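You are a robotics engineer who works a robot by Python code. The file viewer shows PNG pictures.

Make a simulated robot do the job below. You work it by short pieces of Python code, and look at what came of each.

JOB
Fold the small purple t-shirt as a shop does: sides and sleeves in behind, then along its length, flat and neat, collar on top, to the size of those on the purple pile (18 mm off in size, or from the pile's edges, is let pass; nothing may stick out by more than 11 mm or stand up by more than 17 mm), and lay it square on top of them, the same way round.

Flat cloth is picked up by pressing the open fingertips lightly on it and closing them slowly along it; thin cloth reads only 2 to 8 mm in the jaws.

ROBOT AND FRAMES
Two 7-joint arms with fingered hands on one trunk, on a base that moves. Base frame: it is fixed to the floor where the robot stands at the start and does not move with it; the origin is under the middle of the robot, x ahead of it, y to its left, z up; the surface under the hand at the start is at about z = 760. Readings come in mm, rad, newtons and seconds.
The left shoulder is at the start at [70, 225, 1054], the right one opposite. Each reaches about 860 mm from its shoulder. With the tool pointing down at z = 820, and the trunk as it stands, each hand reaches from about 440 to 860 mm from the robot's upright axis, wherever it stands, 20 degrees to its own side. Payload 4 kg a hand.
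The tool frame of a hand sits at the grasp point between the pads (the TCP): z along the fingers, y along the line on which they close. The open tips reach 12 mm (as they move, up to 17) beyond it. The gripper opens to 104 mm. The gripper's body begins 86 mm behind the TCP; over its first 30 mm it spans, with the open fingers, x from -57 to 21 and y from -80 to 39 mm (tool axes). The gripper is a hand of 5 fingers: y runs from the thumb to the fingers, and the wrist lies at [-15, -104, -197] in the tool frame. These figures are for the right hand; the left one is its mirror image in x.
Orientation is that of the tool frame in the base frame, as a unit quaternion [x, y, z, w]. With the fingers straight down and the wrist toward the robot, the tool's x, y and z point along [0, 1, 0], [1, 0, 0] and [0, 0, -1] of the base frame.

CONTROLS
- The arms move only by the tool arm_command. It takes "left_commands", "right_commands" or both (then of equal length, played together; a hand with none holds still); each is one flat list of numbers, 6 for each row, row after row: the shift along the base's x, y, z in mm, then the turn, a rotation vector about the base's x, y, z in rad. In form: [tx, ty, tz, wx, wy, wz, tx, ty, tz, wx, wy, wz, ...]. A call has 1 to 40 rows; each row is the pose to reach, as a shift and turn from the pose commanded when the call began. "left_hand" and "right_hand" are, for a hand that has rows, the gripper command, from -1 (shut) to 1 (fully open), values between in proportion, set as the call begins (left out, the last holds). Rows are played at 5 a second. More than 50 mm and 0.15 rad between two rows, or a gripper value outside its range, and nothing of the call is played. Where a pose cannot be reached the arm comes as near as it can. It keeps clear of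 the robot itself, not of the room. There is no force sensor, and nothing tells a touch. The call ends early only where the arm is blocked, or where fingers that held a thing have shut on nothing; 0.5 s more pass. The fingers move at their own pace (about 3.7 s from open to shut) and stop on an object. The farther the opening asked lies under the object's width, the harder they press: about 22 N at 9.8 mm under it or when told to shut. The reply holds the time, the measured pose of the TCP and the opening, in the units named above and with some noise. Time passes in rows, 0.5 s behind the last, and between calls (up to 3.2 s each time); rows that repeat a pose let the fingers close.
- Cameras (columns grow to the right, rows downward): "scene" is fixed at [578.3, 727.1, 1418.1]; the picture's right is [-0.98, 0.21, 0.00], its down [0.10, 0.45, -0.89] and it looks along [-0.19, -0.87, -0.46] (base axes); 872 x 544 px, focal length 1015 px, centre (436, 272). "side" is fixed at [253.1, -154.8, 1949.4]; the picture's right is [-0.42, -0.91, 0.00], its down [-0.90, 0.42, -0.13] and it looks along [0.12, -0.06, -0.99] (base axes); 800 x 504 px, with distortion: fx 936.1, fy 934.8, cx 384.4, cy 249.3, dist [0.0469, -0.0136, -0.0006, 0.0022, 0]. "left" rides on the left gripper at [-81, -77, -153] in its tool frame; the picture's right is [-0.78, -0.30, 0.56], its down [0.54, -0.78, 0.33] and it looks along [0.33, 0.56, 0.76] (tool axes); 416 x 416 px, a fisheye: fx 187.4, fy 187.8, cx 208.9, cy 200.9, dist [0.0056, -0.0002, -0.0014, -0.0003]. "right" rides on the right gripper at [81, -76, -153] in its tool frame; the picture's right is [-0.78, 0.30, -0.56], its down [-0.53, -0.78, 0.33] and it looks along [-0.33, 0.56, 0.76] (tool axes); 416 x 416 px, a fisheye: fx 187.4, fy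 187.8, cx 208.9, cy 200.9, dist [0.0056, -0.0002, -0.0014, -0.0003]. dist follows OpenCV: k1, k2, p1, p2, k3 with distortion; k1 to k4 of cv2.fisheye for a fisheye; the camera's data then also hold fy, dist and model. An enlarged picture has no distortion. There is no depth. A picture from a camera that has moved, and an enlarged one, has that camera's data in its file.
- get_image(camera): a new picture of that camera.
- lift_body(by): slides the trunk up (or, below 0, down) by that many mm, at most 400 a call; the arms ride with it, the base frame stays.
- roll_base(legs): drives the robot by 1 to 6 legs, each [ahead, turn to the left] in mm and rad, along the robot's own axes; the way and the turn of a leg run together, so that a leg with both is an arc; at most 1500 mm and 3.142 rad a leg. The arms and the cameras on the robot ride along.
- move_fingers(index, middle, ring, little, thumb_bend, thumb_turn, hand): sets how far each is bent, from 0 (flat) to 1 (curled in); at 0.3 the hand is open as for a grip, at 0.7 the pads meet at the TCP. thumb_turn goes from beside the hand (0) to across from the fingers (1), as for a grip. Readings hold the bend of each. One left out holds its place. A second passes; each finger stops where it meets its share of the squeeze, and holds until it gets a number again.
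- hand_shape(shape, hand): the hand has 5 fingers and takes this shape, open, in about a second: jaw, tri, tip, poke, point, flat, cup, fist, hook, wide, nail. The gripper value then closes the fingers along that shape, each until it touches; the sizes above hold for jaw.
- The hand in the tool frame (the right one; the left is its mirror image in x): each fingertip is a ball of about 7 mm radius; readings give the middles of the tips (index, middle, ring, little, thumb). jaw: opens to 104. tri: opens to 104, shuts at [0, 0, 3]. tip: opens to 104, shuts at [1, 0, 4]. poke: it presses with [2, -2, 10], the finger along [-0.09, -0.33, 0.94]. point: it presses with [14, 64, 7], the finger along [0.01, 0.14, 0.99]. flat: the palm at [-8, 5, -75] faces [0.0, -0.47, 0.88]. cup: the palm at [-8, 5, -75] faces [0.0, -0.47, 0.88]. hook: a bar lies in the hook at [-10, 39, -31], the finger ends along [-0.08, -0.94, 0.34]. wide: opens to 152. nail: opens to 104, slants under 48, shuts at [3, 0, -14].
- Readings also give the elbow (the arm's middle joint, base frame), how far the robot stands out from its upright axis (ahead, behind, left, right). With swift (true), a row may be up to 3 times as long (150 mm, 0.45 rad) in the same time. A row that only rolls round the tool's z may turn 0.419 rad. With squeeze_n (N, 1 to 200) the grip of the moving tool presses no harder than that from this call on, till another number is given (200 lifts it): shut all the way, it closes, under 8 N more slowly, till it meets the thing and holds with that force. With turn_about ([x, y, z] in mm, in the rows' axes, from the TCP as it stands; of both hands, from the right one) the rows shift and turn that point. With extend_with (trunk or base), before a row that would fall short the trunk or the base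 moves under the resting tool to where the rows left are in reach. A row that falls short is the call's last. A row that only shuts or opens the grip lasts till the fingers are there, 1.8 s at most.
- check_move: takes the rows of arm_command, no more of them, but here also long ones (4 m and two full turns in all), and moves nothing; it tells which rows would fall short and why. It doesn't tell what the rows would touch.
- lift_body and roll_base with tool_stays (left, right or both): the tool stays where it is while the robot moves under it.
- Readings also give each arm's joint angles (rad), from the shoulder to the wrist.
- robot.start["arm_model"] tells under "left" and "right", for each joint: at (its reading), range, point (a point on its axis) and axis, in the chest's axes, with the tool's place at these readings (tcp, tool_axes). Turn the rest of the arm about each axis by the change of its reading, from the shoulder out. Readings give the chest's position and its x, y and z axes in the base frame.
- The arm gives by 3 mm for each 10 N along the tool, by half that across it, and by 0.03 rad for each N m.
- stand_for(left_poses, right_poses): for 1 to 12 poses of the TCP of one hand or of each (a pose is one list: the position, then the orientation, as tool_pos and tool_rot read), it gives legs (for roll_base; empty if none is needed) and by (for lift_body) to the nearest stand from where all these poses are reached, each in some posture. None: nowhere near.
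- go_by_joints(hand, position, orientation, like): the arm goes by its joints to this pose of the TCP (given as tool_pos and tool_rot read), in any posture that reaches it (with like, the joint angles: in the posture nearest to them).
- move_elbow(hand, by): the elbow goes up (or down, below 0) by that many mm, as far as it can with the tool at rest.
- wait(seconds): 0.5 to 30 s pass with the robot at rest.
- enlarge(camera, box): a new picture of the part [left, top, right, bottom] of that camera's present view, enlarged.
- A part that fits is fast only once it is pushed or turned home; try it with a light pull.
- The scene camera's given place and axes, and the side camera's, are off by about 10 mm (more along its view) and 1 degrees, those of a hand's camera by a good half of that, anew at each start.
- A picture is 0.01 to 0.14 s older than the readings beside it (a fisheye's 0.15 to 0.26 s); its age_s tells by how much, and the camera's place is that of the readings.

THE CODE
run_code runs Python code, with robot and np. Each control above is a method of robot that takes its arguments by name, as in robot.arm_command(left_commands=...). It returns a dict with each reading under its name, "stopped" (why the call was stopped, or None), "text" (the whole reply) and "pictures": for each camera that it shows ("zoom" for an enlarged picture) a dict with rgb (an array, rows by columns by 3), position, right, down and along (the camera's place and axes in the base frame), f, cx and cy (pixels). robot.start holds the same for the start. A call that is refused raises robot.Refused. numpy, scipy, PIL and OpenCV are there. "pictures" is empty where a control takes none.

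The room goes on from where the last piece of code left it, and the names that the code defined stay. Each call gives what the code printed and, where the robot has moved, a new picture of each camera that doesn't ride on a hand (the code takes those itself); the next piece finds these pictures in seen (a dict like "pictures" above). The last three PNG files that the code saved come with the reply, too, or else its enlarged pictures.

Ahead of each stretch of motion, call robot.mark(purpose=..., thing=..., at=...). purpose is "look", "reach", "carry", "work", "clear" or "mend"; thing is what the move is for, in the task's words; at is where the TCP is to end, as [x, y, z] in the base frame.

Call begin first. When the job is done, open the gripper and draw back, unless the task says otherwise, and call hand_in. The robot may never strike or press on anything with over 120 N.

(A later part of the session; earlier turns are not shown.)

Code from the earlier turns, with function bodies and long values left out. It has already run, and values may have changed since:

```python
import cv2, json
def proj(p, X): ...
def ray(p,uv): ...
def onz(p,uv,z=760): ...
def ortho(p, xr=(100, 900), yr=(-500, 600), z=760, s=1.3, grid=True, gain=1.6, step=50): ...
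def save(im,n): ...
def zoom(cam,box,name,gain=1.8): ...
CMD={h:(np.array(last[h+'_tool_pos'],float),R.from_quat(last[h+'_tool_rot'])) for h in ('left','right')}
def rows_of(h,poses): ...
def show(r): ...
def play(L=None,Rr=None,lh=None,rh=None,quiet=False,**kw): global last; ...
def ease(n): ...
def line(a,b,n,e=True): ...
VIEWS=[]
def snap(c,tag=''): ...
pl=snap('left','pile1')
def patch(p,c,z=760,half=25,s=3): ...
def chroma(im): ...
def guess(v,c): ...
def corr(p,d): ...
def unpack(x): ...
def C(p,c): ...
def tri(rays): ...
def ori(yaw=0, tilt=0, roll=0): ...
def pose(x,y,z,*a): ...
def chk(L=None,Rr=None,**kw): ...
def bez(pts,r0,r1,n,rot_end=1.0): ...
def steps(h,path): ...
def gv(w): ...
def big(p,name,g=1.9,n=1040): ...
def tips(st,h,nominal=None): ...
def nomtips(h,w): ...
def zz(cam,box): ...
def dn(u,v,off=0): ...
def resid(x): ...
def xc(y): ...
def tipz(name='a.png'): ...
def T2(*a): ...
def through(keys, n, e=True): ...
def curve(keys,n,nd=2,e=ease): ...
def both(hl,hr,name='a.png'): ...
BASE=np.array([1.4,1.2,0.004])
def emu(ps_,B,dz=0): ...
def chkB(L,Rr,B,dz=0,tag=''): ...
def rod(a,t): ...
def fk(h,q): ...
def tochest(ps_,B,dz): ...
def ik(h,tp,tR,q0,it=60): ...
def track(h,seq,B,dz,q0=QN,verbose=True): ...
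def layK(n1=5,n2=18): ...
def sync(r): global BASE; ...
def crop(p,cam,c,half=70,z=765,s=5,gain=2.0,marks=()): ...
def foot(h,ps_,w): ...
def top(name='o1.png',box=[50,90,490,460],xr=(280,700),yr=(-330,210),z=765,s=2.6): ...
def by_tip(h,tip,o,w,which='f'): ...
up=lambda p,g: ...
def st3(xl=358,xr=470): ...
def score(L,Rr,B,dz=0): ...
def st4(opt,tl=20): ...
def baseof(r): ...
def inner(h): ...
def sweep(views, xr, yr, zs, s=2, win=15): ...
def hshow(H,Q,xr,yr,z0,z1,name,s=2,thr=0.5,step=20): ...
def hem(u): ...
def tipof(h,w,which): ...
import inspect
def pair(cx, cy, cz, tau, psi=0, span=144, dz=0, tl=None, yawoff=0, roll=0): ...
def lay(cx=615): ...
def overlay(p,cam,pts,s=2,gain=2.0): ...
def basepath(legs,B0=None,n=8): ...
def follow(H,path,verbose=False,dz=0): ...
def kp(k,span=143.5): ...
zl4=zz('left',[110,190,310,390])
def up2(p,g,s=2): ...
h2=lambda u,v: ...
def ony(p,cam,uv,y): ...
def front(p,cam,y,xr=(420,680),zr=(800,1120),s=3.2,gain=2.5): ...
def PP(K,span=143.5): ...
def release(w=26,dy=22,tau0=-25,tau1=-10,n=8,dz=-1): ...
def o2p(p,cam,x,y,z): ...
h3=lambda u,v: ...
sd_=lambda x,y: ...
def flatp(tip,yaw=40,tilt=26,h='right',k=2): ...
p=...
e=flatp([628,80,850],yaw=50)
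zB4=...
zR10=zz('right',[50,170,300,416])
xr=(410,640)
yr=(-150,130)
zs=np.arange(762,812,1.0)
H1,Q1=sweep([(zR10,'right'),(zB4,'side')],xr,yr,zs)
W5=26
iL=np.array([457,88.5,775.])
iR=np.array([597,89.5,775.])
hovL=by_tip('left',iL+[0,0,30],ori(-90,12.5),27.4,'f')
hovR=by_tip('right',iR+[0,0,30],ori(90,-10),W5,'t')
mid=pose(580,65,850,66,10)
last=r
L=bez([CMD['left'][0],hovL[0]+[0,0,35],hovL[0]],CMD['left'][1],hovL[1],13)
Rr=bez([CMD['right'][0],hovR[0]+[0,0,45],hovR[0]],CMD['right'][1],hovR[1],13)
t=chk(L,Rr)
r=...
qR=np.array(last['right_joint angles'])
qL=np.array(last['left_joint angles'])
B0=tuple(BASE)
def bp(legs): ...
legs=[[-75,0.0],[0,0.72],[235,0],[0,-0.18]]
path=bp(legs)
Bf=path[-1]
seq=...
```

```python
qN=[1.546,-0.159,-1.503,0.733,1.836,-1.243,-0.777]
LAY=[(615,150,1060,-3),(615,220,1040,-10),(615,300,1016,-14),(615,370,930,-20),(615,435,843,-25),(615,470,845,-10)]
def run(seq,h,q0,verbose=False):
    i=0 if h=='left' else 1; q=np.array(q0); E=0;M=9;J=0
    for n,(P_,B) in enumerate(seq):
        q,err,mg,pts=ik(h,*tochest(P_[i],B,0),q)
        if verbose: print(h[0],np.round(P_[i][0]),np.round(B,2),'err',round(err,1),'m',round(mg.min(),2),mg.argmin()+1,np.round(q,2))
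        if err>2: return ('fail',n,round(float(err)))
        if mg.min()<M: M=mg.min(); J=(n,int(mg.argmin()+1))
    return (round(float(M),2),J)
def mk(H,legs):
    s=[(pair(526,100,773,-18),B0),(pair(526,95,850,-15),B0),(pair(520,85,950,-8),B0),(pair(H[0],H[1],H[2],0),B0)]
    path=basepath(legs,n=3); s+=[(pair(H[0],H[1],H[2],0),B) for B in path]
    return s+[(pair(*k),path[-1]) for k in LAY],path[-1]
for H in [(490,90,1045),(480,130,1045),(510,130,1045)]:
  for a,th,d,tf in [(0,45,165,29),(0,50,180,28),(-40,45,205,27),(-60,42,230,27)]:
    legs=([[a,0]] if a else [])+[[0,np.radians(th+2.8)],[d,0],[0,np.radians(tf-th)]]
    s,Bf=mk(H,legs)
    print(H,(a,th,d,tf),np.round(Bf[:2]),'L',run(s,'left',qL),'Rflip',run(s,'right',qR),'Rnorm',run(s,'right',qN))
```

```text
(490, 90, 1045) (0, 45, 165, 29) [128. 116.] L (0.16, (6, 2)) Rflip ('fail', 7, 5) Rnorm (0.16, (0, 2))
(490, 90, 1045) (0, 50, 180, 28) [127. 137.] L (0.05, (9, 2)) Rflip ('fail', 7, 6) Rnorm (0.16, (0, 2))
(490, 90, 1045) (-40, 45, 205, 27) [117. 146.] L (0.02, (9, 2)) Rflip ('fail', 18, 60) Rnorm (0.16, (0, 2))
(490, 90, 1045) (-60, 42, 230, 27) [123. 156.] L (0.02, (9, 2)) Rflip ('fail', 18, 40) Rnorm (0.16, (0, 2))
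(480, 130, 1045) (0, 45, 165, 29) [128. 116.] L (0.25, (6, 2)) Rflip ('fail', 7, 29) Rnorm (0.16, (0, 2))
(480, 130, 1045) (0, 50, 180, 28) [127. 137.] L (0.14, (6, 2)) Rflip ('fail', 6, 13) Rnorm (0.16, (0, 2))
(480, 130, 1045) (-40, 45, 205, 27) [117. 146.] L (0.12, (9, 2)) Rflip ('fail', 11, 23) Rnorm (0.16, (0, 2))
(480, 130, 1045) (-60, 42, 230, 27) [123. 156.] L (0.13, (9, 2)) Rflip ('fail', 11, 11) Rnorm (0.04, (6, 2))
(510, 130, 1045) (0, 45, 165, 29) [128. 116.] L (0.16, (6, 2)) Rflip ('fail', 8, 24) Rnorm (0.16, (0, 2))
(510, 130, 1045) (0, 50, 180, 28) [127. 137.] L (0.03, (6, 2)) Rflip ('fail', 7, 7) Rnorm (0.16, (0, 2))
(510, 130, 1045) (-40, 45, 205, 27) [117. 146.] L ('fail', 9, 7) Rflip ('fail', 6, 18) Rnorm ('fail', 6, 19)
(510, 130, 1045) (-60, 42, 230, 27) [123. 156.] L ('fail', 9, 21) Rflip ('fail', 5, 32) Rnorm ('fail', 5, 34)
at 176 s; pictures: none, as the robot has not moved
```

```python
am=robot.start['arm_model']['right']
js=am['joints'] if isinstance(am,dict) and 'joints' in am else am
try: print([j['range'] for j in js])
except Exception as e: print(str(am)[:1500])
s,Bf=mk((490,100,1045),[[0,np.radians(47.8)],[165,0],[0,np.radians(-16)]])
print(run(s,'right',qR,True)); print(run(s,'right',qN,True))
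```

```text
{'at': [0.12113, 2.13908, 0.17767, 2.10504, 1.83155, -0.9889, 0.65834], 'range': [[-1.15192, 2.96706], [-0.40143, 2.56563], [-2.56563, 2.56563], [0.03491, 2.51327], [-2.86234, 2.86234], [-2.00713, 2.00713], [-3.00197, 3.00197]], 'point': [[69.8, -154.9, -4.9], [69.8, -224.9, -4.9], [63.4, -308.3, 48.0], [67.5, -501.1, 176.8], [161.4, -463.9, 184.5], [342.3, -356.2, 175.6], [375.4, -356.3, 131.6]], 'axis': [[0.0, -1.0, 0.0001], [-0.9927, 0.0, -0.121], [-0.0651, -0.8427, 0.5344], [-0.2758, 0.5299, 0.802], [0.8585, 0.511, -0.0424], [0.4888, -0.7906, 0.3689], [0.6014, -0.001, -0.799]], 'slides': [False, False, False, False, False, False, False], 'tcp': [446.7, -341.5, -21.8], 'tool_axes': [[0.0001, 1.0, -0.0012], [1.0, -0.0001, -0.0006], [-0.0006, -0.0012, -1.0]]}
r [598. 106. 775.] [11.7  -0.5  -0.05] err 0.0 m 0.16 2 [ 1.48 -0.24 -1.67  0.62 -1.32  1.22  2.34]
r [598. 101. 853.] [11.7  -0.5  -0.05] err 0.0 m 0.24 2 [ 1.61 -0.16 -1.61  0.75 -1.25  1.28  2.39]
r [592.  91. 953.] [11.7  -0.5  -0.05] err 0.0 m 0.35 2 [ 1.8  -0.05 -1.63  0.86 -1.02  1.28  2.4 ]
r [ 562.  105. 1049.] [11.7  -0.5  -0.05] err 0.0 m 0.41 2 [ 1.99  0.01 -1.69  0.96 -0.75  1.22  2.43]
r [ 562.  105. 1049.] [11.7  -0.5   0.23] err 0.0 m 0.44 7 [ 2.14  0.43 -1.9   1.35 -0.72  1.06  2.56]
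r [ 562.  105. 1049.] [11.7  -0.5   0.51] err 0.0 m 0.24 7 [ 2.24  0.86 -1.93  1.64 -0.91  1.1   2.76]
r [ 562.  105. 1049.] [11.7  -0.5   0.79] err 0.0 m 0.05 7 [ 2.21  1.31 -1.71  1.85 -1.15  1.34  2.95]
r [ 562.  105. 1049.] [50.6  38.39  0.79] err 9.3 m 0.0 7 [ 2.18  1.44 -1.58  2.01 -1.14  1.42  3.  ]
('fail', 7, 9)
r [598. 106. 775.] [11.7  -0.5  -0.05] err 0.0 m 0.16 2 [ 1.43 -0.24 -1.51  0.62  1.64 -1.28 -0.79]
r [598. 101. 853.] [11.7  -0.5  -0.05] err 0.0 m 0.24 2 [ 1.55 -0.17 -1.47  0.75  1.74 -1.34 -0.73]
r [592.  91. 953.] [11.7  -0.5  -0.05] err 0.0 m 0.34 2 [ 1.69 -0.06 -1.39  0.86  1.87 -1.38 -0.69]
r [ 562.  105. 1049.] [11.7  -0.5  -0.05] err 0.0 m 0.4 2 [ 1.79 -0.   -1.29  0.96  1.96 -1.39 -0.59]
r [ 562.  105. 1049.] [11.7  -0.5   0.23] err 0.0 m 0.64 6 [ 1.77  0.44 -1.29  1.35  1.91 -1.36 -0.37]
r [ 562.  105. 1049.] [11.7  -0.5   0.51] err 0.0 m 0.64 6 [ 1.8   0.88 -1.31  1.64  1.91 -1.36 -0.23]
r [ 562.  105. 1049.] [11.7  -0.5   0.79] err 0.0 m 0.58 6 [ 1.86  1.31 -1.3   1.85  1.92 -1.43 -0.15]
r [ 562.  105. 1049.] [50.6  38.39  0.79] err 0.0 m 0.5 4 [ 1.88  1.44 -1.26  2.01  1.97 -1.46 -0.1 ]
r [ 562.  105. 1049.] [89.49 77.27  0.79] err 0.0 m 0.35 4 [ 1.87  1.57 -1.16  2.16  2.05 -1.49 -0.05]
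r [ 562.  105. 1049.] [128.39 116.16   0.79] err 0.0 m 0.24 4 [ 1.78  1.71 -0.99  2.28  2.16 -1.52 -0.04]
r [ 562.  105. 1049.] [128.39 116.16   0.69] err 0.0 m 0.27 4 [ 1.74  1.56 -0.99  2.25  2.12 -1.49 -0.04]
r [ 562.  105. 1049.] [128.39 116.16   0.6 ] err 0.0 m 0.31 4 [ 1.76  1.42 -1.05  2.2   2.09 -1.46 -0.04]
r [ 562.  105. 1049.] [128.39 116.16   0.51] err 0.0 m 0.36 4 [ 1.8   1.28 -1.13  2.15  2.06 -1.42 -0.05]
r [ 687.  155. 1064.] [128.39 116.16   0.51] err 0.0 m 0.54 6 [ 1.89  1.   -1.35  1.64  1.99 -1.47 -0.31]
r [ 687.  226. 1043.] [128.39 116.16   0.51] err 0.0 m 0.56 6 [ 1.93  0.76 -1.49  1.51  1.94 -1.45 -0.25]
r [ 687.  306. 1019.] [128.39 116.16   0.51] err 0.0 m 0.57 6 [ 1.89  0.51 -1.53  1.31  1.88 -1.44 -0.22]
r [687. 376. 932.] [128.39 116.16   0.51] err 0.0 m 0.6 6 [ 1.74  0.26 -1.56  1.07  1.76 -1.4  -0.24]
r [687. 441. 845.] [128.39 116.16   0.51] err 0.0 m 0.32 2 [ 1.57 -0.08 -1.53  0.58  1.62 -1.4  -0.41]
r [687. 476. 848.] [128.39 116.16   0.51] err 0.0 m 0.44 2 [ 1.51  0.03 -1.42  0.78  1.58 -1.19 -0.35]
(0.16, (0, 2))
at 176 s; pictures: none, as the robot has not moved
```

```python
ALL=[(526,100,773,-18),(526,95,850,-15),(530,80,950,-8),(545,60,1050,0),(615,120,1060,-3),(615,220,1040,-10),(615,300,1016,-14),(615,370,930,-20),(615,435,843,-25),(615,470,845,-10)]
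qL0=[1.5,0.27,-1.06,1.47,2.11,-1.44,-0.79]; qR0=[1.8,1.0,-1.3,1.7,1.9,-1.4,-0.2]
for x in (100,120):
  for y in (120,150,180,210):
    out=[]
    for hd in (18,22,26,30):
        B=(x,y,np.radians(hd)); s=[(pair(*k),B) for k in ALL]
        out.append((hd,run(s,'left',qL0),run(s,'right',qR0)))
    print(x,y,out)
```

```text
100 120 [(18, (0.42, (3, 2)), ('fail', 8, 102)), (22, (0.34, (3, 2)), ('fail', 8, 32)), (26, (0.27, (3, 2)), ('fail', 8, 17)), (30, (0.2, (3, 2)), (0.27, (8, 2)))]
100 150 [(18, (0.34, (3, 2)), ('fail', 8, 31)), (22, (0.27, (3, 2)), ('fail', 8, 11)), (26, (0.2, (3, 2)), (0.29, (8, 2))), (30, (0.13, (3, 2)), (0.38, (1, 4)))]
100 180 [(18, (0.26, (3, 2)), ('fail', 9, 281)), (22, (0.19, (3, 2)), (0.29, (8, 2))), (26, (0.12, (3, 2)), (0.42, (1, 4))), (30, (0.05, (3, 2)), (0.37, (1, 4)))]
100 210 [(18, (0.18, (3, 2)), (0.29, (8, 2))), (22, (0.11, (3, 2)), (0.43, (3, 6))), (26, (0.04, (3, 2)), (0.39, (3, 6))), (30, ('fail', 3, 28), (0.36, (1, 4)))]
120 120 [(18, (0.43, (3, 2)), ('fail', 8, 101)), (22, (0.36, (3, 2)), ('fail', 8, 36)), (26, (0.3, (3, 2)), (0.14, (8, 2))), (30, (0.23, (3, 2)), (0.34, (1, 4)))]
120 150 [(18, (0.36, (3, 2)), ('fail', 8, 27)), (22, (0.29, (3, 2)), (0.18, (8, 2))), (26, (0.22, (3, 2)), (0.36, (8, 2))), (30, (0.15, (3, 2)), (0.31, (1, 4)))]
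120 180 [(18, (0.28, (3, 2)), (0.19, (8, 2))), (22, (0.21, (3, 2)), (0.36, (8, 2))), (26, (0.15, (3, 2)), (0.34, (1, 4))), (30, (0.08, (3, 2)), (0.3, (1, 4)))]
120 210 [(18, (0.2, (3, 2)), (0.35, (8, 2))), (22, (0.13, (3, 2)), (0.38, (1, 4))), (26, (0.07, (3, 2)), (0.33, (1, 4))), (30, (0.0, (3, 2)), (0.29, (1, 4)))]
at 176 s; pictures: none, as the robot has not moved
```

```python
pv=[v for v in VIEWS if v['tag']=='hang4' and v['cam']=='left'][0]['p']
im=np.clip(cv2.resize(zl4['rgb'][150:270,310:416],None,fx=8,fy=8,interpolation=cv2.INTER_CUBIC)*4.5,0,255).astype(np.uint8)
zc_=zz('scene',[740,380,872,544]); im2=up2(zc_,5,1)
save(im,'a.png'); save(im2,'b.png')
print(C(zl4,'left')['position'])
```

```text
[ 397.91778067  119.08908775 1216.67591695]
at 176 s; pictures: a.png, b.png
```

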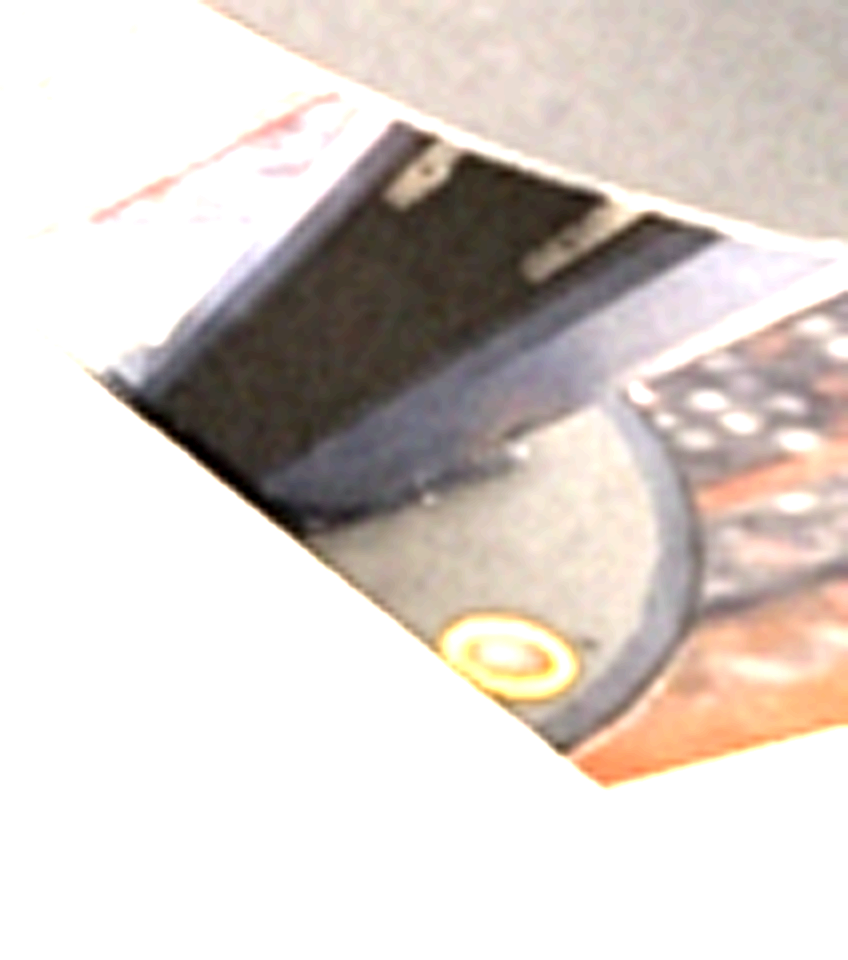

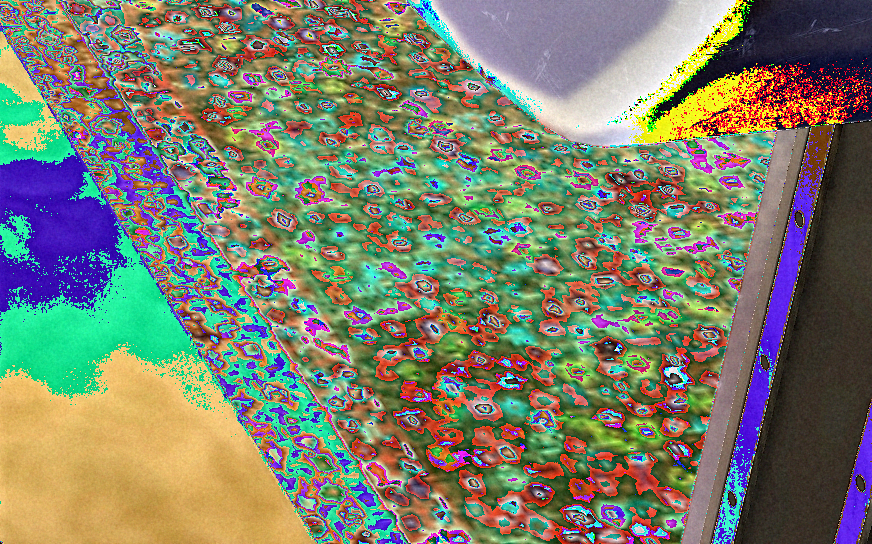

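```python
def xy(a,b):
    A=[];bb=[]
    for p,c,uv in (a,b):
        cc=C(p,c); d=ray(cc,uv)[:2]; n=np.array([-d[1],d[0]]); A.append(n); bb.append(n@np.array(cc['position'])[:2])
    return np.round(np.linalg.solve(A,bb))
Lp=lambda u,v:(zl4,'left',(310+u/8-.44,150+v/8-.44))
print('right edge',xy(Lp(300,208),(zc_,'scene',(735,300))))
print('rail R',xy(Lp(415,185),(zc_,'scene',(780,300))))
print('rail L',xy(Lp(570,240),(zc_,'scene',(858,470))))
print('table edge',[np.round(onz(C(zc_,'scene'),uv,760)) for uv in[(5,40),(310,540)]],[np.round(onz(C(zl4,'left'),(u/2,v/2),760)) for u,v in[(500,282),(650,402),(830,545)]])
print('table corners',np.round(onz(C(pl,'left'),(725/3,1228/3),760)),np.round(onz(C(pl,'left'),(540/3,620/3),760)))
print('desk',[np.round(onz(C(pl,'left'),(u/3,v/3),750)) for u,v in[(552,1203),(715,1210)]])
```

```text
right edge [-57. -61.]
rail R [-46. -27.]
rail L [-43.  30.]
table edge [array([ 185., -144.,  760.]), array([191., 100., 760.])] [array([ 175., -446.,  760.]), array([188.,  39., 760.]), array([192., 246., 760.])]
table corners [233. 621. 760.] [798. 607. 760.]
desk [array([249., 805., 750.]), array([247., 631., 750.])]
at 176 s; pictures: none, as the robot has not moved
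```

```python
BT=(118,170,np.radians(25))
upL=(hovL[0]+[0,0,95],hovL[1]); upR=(hovR[0]+[0,0,95],hovR[1])
relL=emu([upL],BT)[0]; relR=emu([upR],BT)[0]
qT,err,mg,pts=ik('right',*tochest(upR,BT,0),qR0); print(np.round(relL[0]),np.round(relR[0]),np.round(qT,2),err,np.round(pts[3]))
qTl,err,mg,pts=ik('left',*tochest(upL,BT,0),qL0); print(np.round(qTl,2),err,mg.min(),np.round(pts[3]))
P_=[pair(*k) for k in ALL]
q4=lambda p:[float(v) for v in p[0]]+[float(v) for v in p[1].as_quat()]
print(robot.stand_for(left_poses=[q4(p[0]) for p in P_],right_poses=[q4(p[1]) for p in P_]))
chk([emu([p[0]],BT)[0] for p in P_],None) if False else None
legs=[[0,1.10],[168,0],[36,-0.615]]; print(np.round(basepath(legs)[-1],3))
```

```text
[ 281. -211.  899.] [ 407. -277.  899.] [ 1.55  1.31 -1.37  2.14  1.81 -1.28 -0.31] 2.3121254039915787e-13 [ 173. -539.   -3.]
[ 1.4   0.07 -1.39  1.87  1.67 -0.95 -0.28] 3.1180550108511964e-13 0.4736587825111339 [396. 229. -58.]
{'stopped': None, 'text': 'legs: None\nby: None', 'legs': None, 'by': None, 'pictures': {}}
[121.23  169.296   0.436]
at 176 s; pictures: scene, side
```

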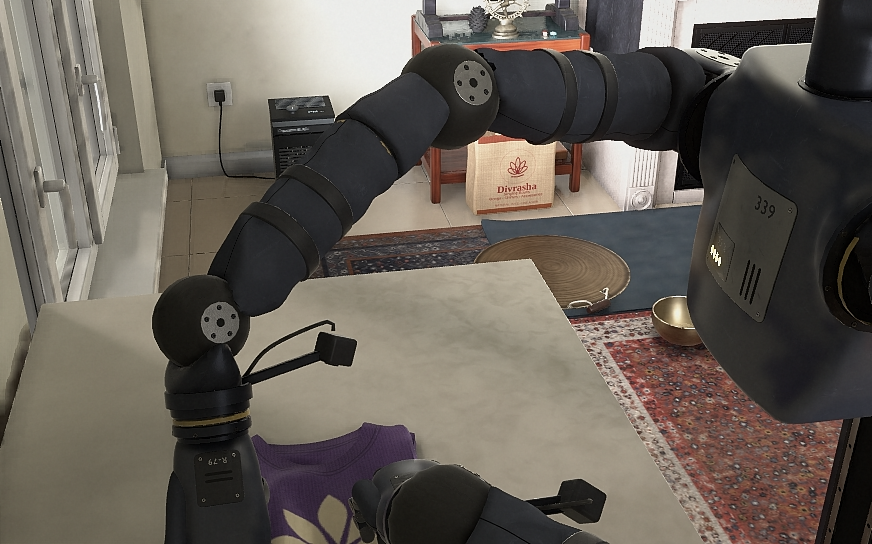

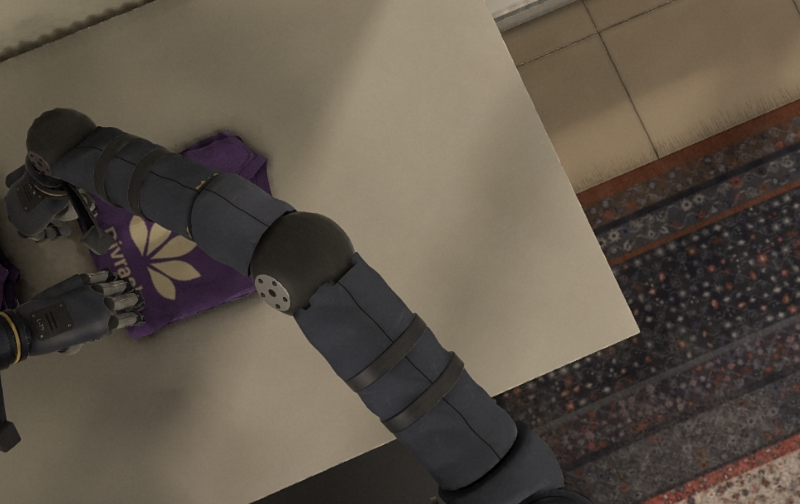

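```python
for idx in ([0,1],[3],[8],[8,9],[4,5,6,7],[0,8],[0,3,7]):
    r_=robot.stand_for(left_poses=[q4(P_[i][0]) for i in idx],right_poses=[q4(P_[i][1]) for i in idx]); lg=r_['legs']
    print(idx,lg,r_['by'],np.round(basepath(lg)[-1],2) if lg else '')
L=[p[0] for p in P_]; Rr=[p[1] for p in P_]
chkB([upL]+L,[upR]+Rr,BT)
for i in range(len(P_)):
    r_=robot.stand_for(left_poses=[q4(emu([L[i]],BT)[0])],right_poses=[q4(emu([Rr[i]],BT)[0])]); print(i,r_['legs'],r_['by'])
```

```text
[0, 1] [[75.0, 0.0], [0.0, 0.262]] 0.0 [86.61 -4.17  0.21]
[3] [[150.0, 0.0]] 0.0 [161.52  -7.85  -0.05]
[8] None None 
[8, 9] None None 
[4, 5, 6, 7] None None 
[0, 8] None None 
[0, 3, 7] None None 
 [118.   170.     0.44] 0 -> every row is in reach
0 [] 0.0
1 [] 0.0
2 [] 200.0
3 [] 0.0
4 [] 300.0
5 [] 300.0
6 [[0.0, -0.785], [106.1, 0.0], [0.0, 0.785]] 0.0
7 [[75.0, 0.0]] 0.0
8 [[150.0, 0.0]] 0.0
9 [[150.0, 0.0]] 0.0
at 176 s; pictures: scene, side
```

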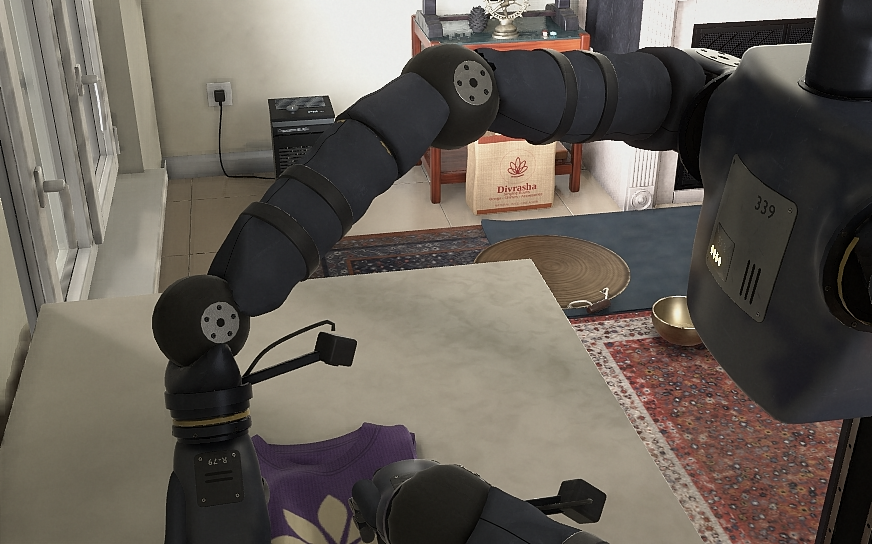

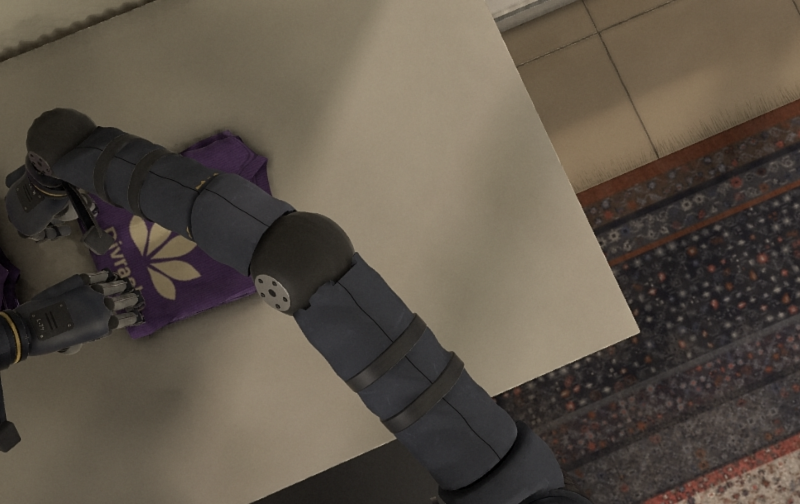

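```python
s=[((upL,upR),B0),((relL,relR),B0)]+[(pair(*k),BT) for k in ALL]
print(run(s,'right',qR,True)); print(run(s[1:],'right',qT,True))
for dtau in (-30,-35):
    chkB([upL]+L[:8]+[pair(615,440,843,dtau)[0]],[upR]+Rr[:8]+[pair(615,440,843,dtau)[1]],BT,tag=str(dtau))
```

```text
r [597. 110. 899.] [11.7  -0.5  -0.05] err 0.0 m 0.26 2 [ 1.74 -0.14 -1.74  0.78 -0.99  1.21  2.36]
r [ 407. -277.  899.] [11.7  -0.5  -0.05] err 0.0 m 0.19 7 [ 1.88  1.31 -1.73  2.14 -1.28  1.19  2.81]
r [598. 106. 775.] [118.   170.     0.44] err 0.0 m 0.13 7 [ 1.38  1.23 -1.57  2.11 -1.63  1.13  2.88]
r [598. 101. 853.] [118.   170.     0.44] err 0.0 m 0.16 7 [ 1.56  1.29 -1.52  2.15 -1.44  1.24  2.84]
r [602.  86. 953.] [118.   170.     0.44] err 0.0 m 0.25 7 [ 1.85  1.37 -1.52  2.09 -1.17  1.35  2.75]
r [ 617.   65. 1054.] [118.   170.     0.44] err 0.0 m 0.33 7 [ 2.1   1.37 -1.54  1.9  -0.96  1.48  2.67]
r [ 687.  125. 1064.] [118.   170.     0.44] err 0.0 m 0.41 7 [ 2.16  1.08 -1.73  1.6  -0.96  1.42  2.59]
r [ 687.  226. 1043.] [118.   170.     0.44] err 0.0 m 0.31 7 [ 2.19  0.77 -1.89  1.5  -0.94  1.3   2.69]
r [ 687.  306. 1019.] [118.   170.     0.44] err 0.0 m 0.28 7 [ 2.15  0.5  -1.97  1.34 -0.9   1.23  2.72]
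r [687. 376. 932.] [118.   170.     0.44] err 0.0 m 0.24 7 [ 1.97  0.26 -1.99  1.15 -0.98  1.19  2.76]
r [687. 441. 845.] [118.   170.     0.44] err 0.0 m 0.27 7 [ 1.68  0.   -1.82  0.77 -1.23  1.29  2.73]
r [687. 476. 848.] [118.   170.     0.44] err 0.0 m 0.26 7 [ 1.68  0.1  -1.8   0.92 -1.17  1.02  2.74]
(0.13, (2, 7))
r [ 407. -277.  899.] [11.7  -0.5  -0.05] err 0.0 m 0.37 4 [ 1.54  1.31 -1.35  2.14  1.8  -1.28 -0.31]
r [598. 106. 775.] [118.   170.     0.44] err 0.0 m 0.4 4 [ 1.28  1.23 -1.45  2.11  1.49 -1.17 -0.27]
r [598. 101. 853.] [118.   170.     0.44] err 0.0 m 0.37 4 [ 1.41  1.29 -1.35  2.15  1.68 -1.28 -0.29]
r [602.  86. 953.] [118.   170.     0.44] err 0.0 m 0.42 4 [ 1.6   1.36 -1.24  2.09  1.94 -1.4  -0.37]
r [ 617.   65. 1054.] [118.   170.     0.44] err 0.0 m 0.47 6 [ 1.8   1.36 -1.19  1.9   2.14 -1.54 -0.43]
r [ 687.  125. 1064.] [118.   170.     0.44] err 0.0 m 0.48 6 [ 1.91  1.08 -1.38  1.6   2.06 -1.53 -0.48]
r [ 687.  226. 1043.] [118.   170.     0.44] err 0.0 m 0.54 6 [ 1.93  0.79 -1.49  1.5   1.98 -1.47 -0.35]
r [ 687.  306. 1019.] [118.   170.     0.44] err 0.0 m 0.56 6 [ 1.89  0.54 -1.53  1.34  1.91 -1.45 -0.3 ]
r [687. 376. 932.] [118.   170.     0.44] err 0.0 m 0.6 6 [ 1.74  0.31 -1.57  1.15  1.78 -1.4  -0.29]
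r [687. 441. 845.] [118.   170.     0.44] err 0.0 m 0.42 2 [ 1.58  0.01 -1.56  0.77  1.65 -1.39 -0.38]
r [687. 476. 848.] [118.   170.     0.44] err 0.0 m 0.51 2 [ 1.51  0.11 -1.42  0.92  1.6  -1.2  -0.36]
(0.37, (2, 4))
-30 [118.   170.     0.44] 0 -> every row is in reach
-35 [118.   170.     0.44] 0 -> every row is in reach
at 176 s; pictures: scene, side
```

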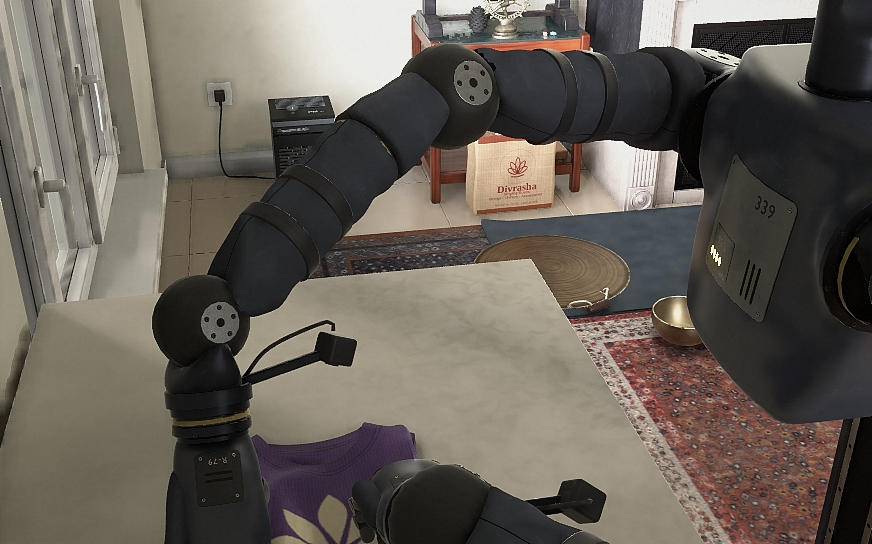

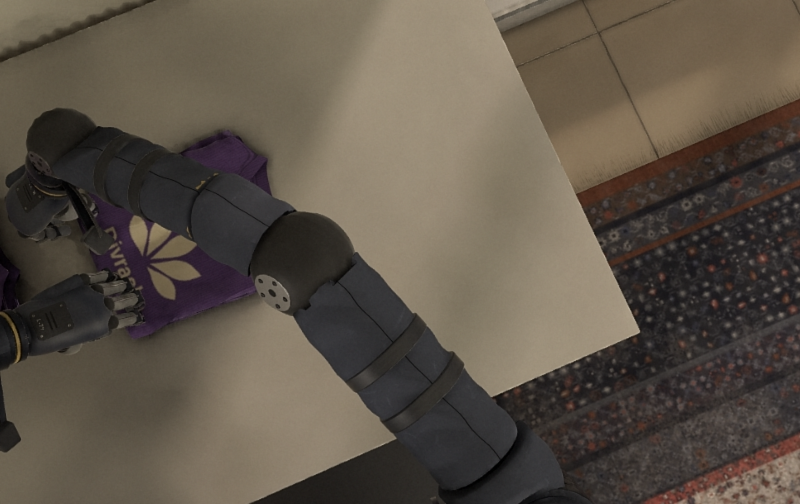

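```python
robot.mark(purpose='reach',thing='purple t-shirt, length fold: step to where both it and the pile are in reach',at=[597,110,899])
r=play(line(CMD['left'],(hovL[0]+[-12,0,95],hovL[1]),4),line(CMD['right'],(hovR[0]+[5,-10,105],hovR[1]),4),quiet=True)
try:
    r=robot.go_by_joints(hand='right',position=[float(v) for v in relR[0]],orientation=[float(v) for v in relR[1].as_quat()],like=[float(v) for v in qT]); last=r
    CMD['right']=relR; show(r)
    L=line(CMD['left'],relL,12); print(steps('left',L))
    t=chk(L,None)
    if t.startswith('every') and not r['stopped']:
        r=play(L,None)
except robot.Refused as e: print('refused',e)
zB5=top('c.png',box=[40,110,380,380],xr=(380,680),yr=(-200,160),z=778,s=3.5)
```

```text
left pos [441.5 109.4 899.6] err [-1.  -0.4  0.3] [-0.002  0.002  0.002] w 28.1 q [1.215, 1.079, -1.105, 2.044, 2.004, -1.07, -0.684] elb [267.0, 493.0, 1003.0]
right pos [ 407.  -277.2  898.9] err [-0.4 -0.2 -0.3] [ 0.003 -0.001 -0.001] w 25.4 q [1.517, 1.3, -1.33, 2.135, 1.799, -1.285, -0.302] elb [159.0, -548.0, 1053.0]
stopped None clock 181.2 chest [8.9, -2.7, 1058.8]
(np.float64(38.2), 0.052)
every row is in reach
left fingertips at the last pose, as now bent (base frame): [[265.0, -226.0, 900.0], [280.0, -234.0, 900.0], [295.0, -242.0, 904.0], [309.0, -248.0, 917.0], [290.0, -192.0, 892.0]]
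left pos [ 279.9 -210.7  899.2] err [-1.4 -0.  -0.1] [0.002 0.002 0.003] w 28.1 q [1.379, 0.075, -1.367, 1.878, 1.66, -0.97, -0.279] elb [415.0, 208.0, 994.0]
right pos [ 407.4 -276.8  898.6] err [ 0.   0.2 -0.6] [-0.001  0.    -0.001] w 25.4 q [1.518, 1.297, -1.33, 2.133, 1.796, -1.288, -0.298] elb [160.0, -548.0, 1053.0]
stopped None clock 184.2 chest [9.0, -2.5, 1058.4]
at 184 s; pictures: scene, side, c.png
```

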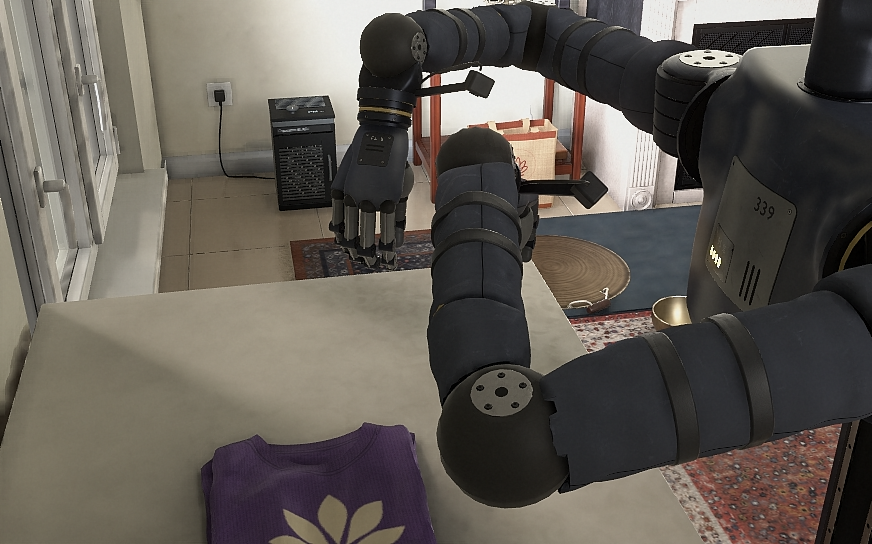

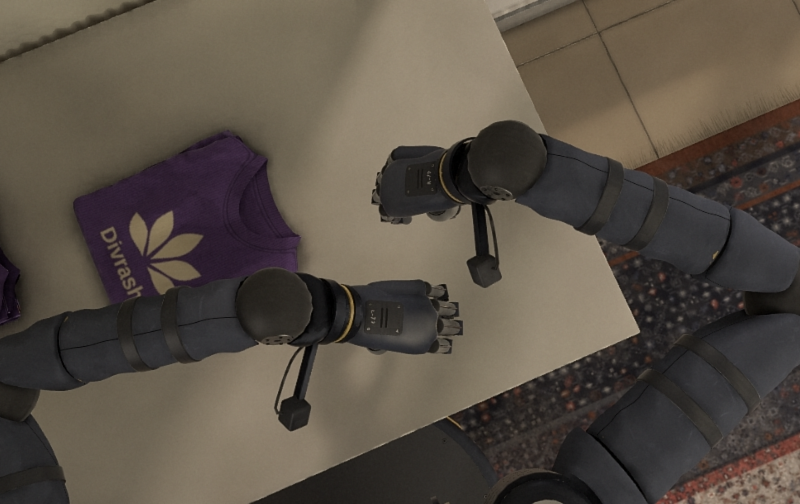

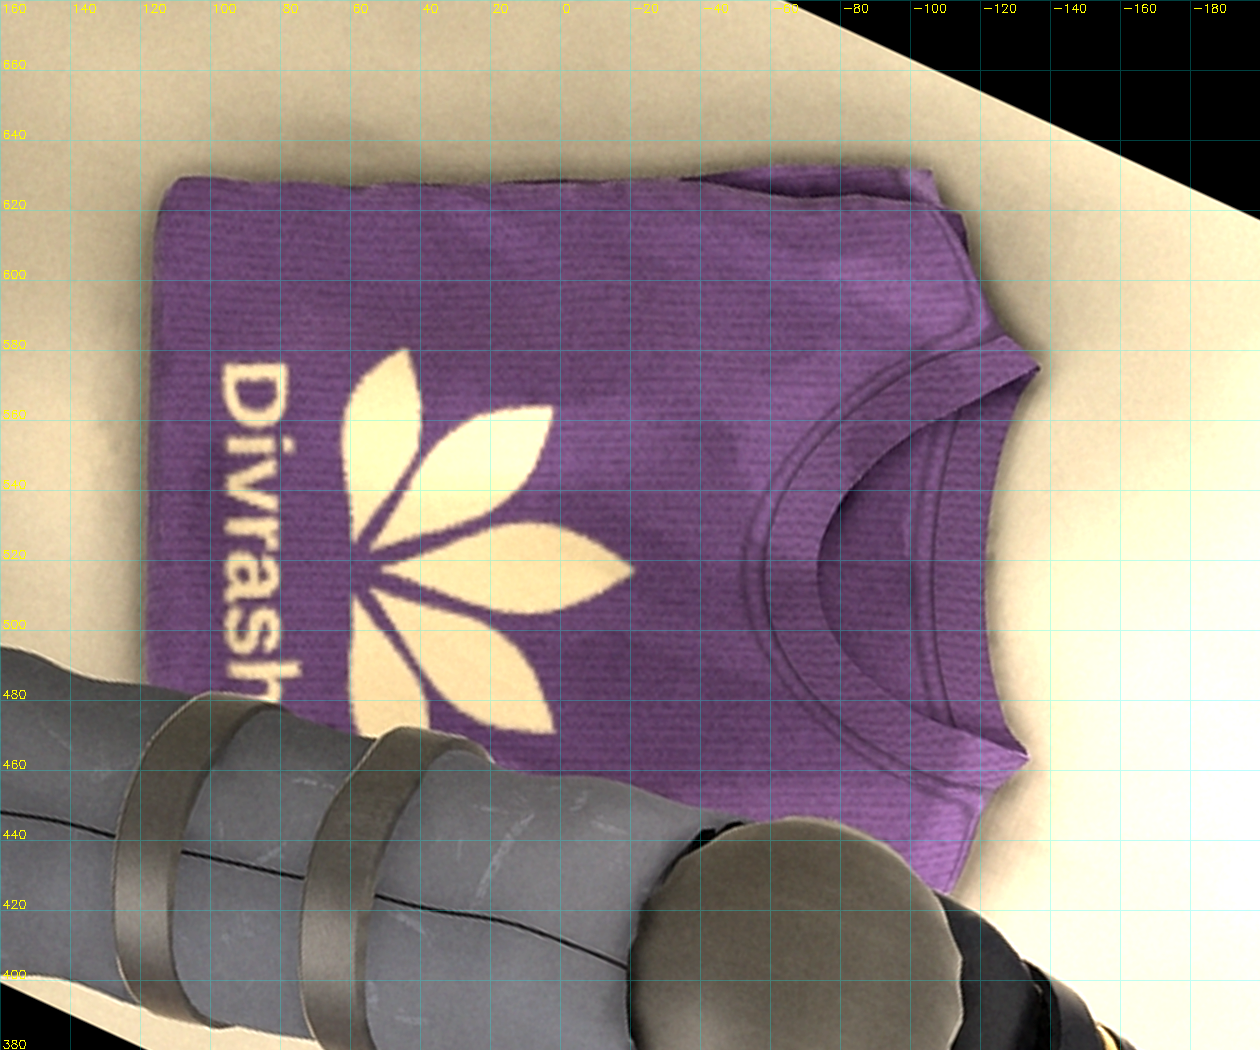

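```python
zS5=zz('scene',[170,390,450,544]); zB6=zz('side',[65,115,310,330]); zR11=zz('right',[100,60,260,220])
save(up2(zS5,2.2),'b.png')
xr=(410,640); yr=(-150,130); zs=np.arange(762,812,1.0)
H1,Q1=sweep([(zS5,'scene'),(zB6,'side')],xr,yr,zs,win=18); hshow(H1,Q1,xr,yr,765,805,'h1.png',thr=0.3)
legs=[[0,1.10],[166,0],[36,-0.615]]
r=robot.roll_base(legs=legs); last=r; sync(r); show(r); print(BASE, r['text'][:300])
hl=snap('left','st2'); hr=snap('right','st2'); both(hl,hr,'a.png')
```

```text
left pos [376.7 248.4 899.2] err [0. 0. 0.] [0. 0. 0.] w 28.1 q [1.377, 0.075, -1.365, 1.878, 1.66, -0.97, -0.279] elb [64.0, 558.0, 994.0]
right pos [493.1 332.  898.4] err [0. 0. 0.] [0. 0. 0.] w 25.4 q [1.517, 1.297, -1.328, 2.133, 1.796, -1.288, -0.298] elb [623.0, -11.0, 1052.0]
stopped stopped in leg 2: the robot was blocked (the scanner: something stands in the base's way); the commanded pose is now the measured one clock 192.6 chest [68.2, 100.7, 1058.4]
[68.4   99.5    1.051] clock: 192.6
left_tool_pos: [376.7, 248.4, 899.2]
left_tool_rot: [0.947, 0.303, 0.032, 0.104]
left_gripper_width: 28.1
left_shape: jaw
left_bend: [0.6, 0.6, 0.6, 0.6, 0.58, 1.0]
left_fingertips: [[-5.9, 20.6, 3.6], [11.0, 19.9, 4.3], [28.5, 21.2, 0.2], [43.3, 22.6, -12.8], [0.5, -21.5, 3.2]]
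left_jo
at 193 s; pictures: scene, side, b.png, h1.png, a.png
```

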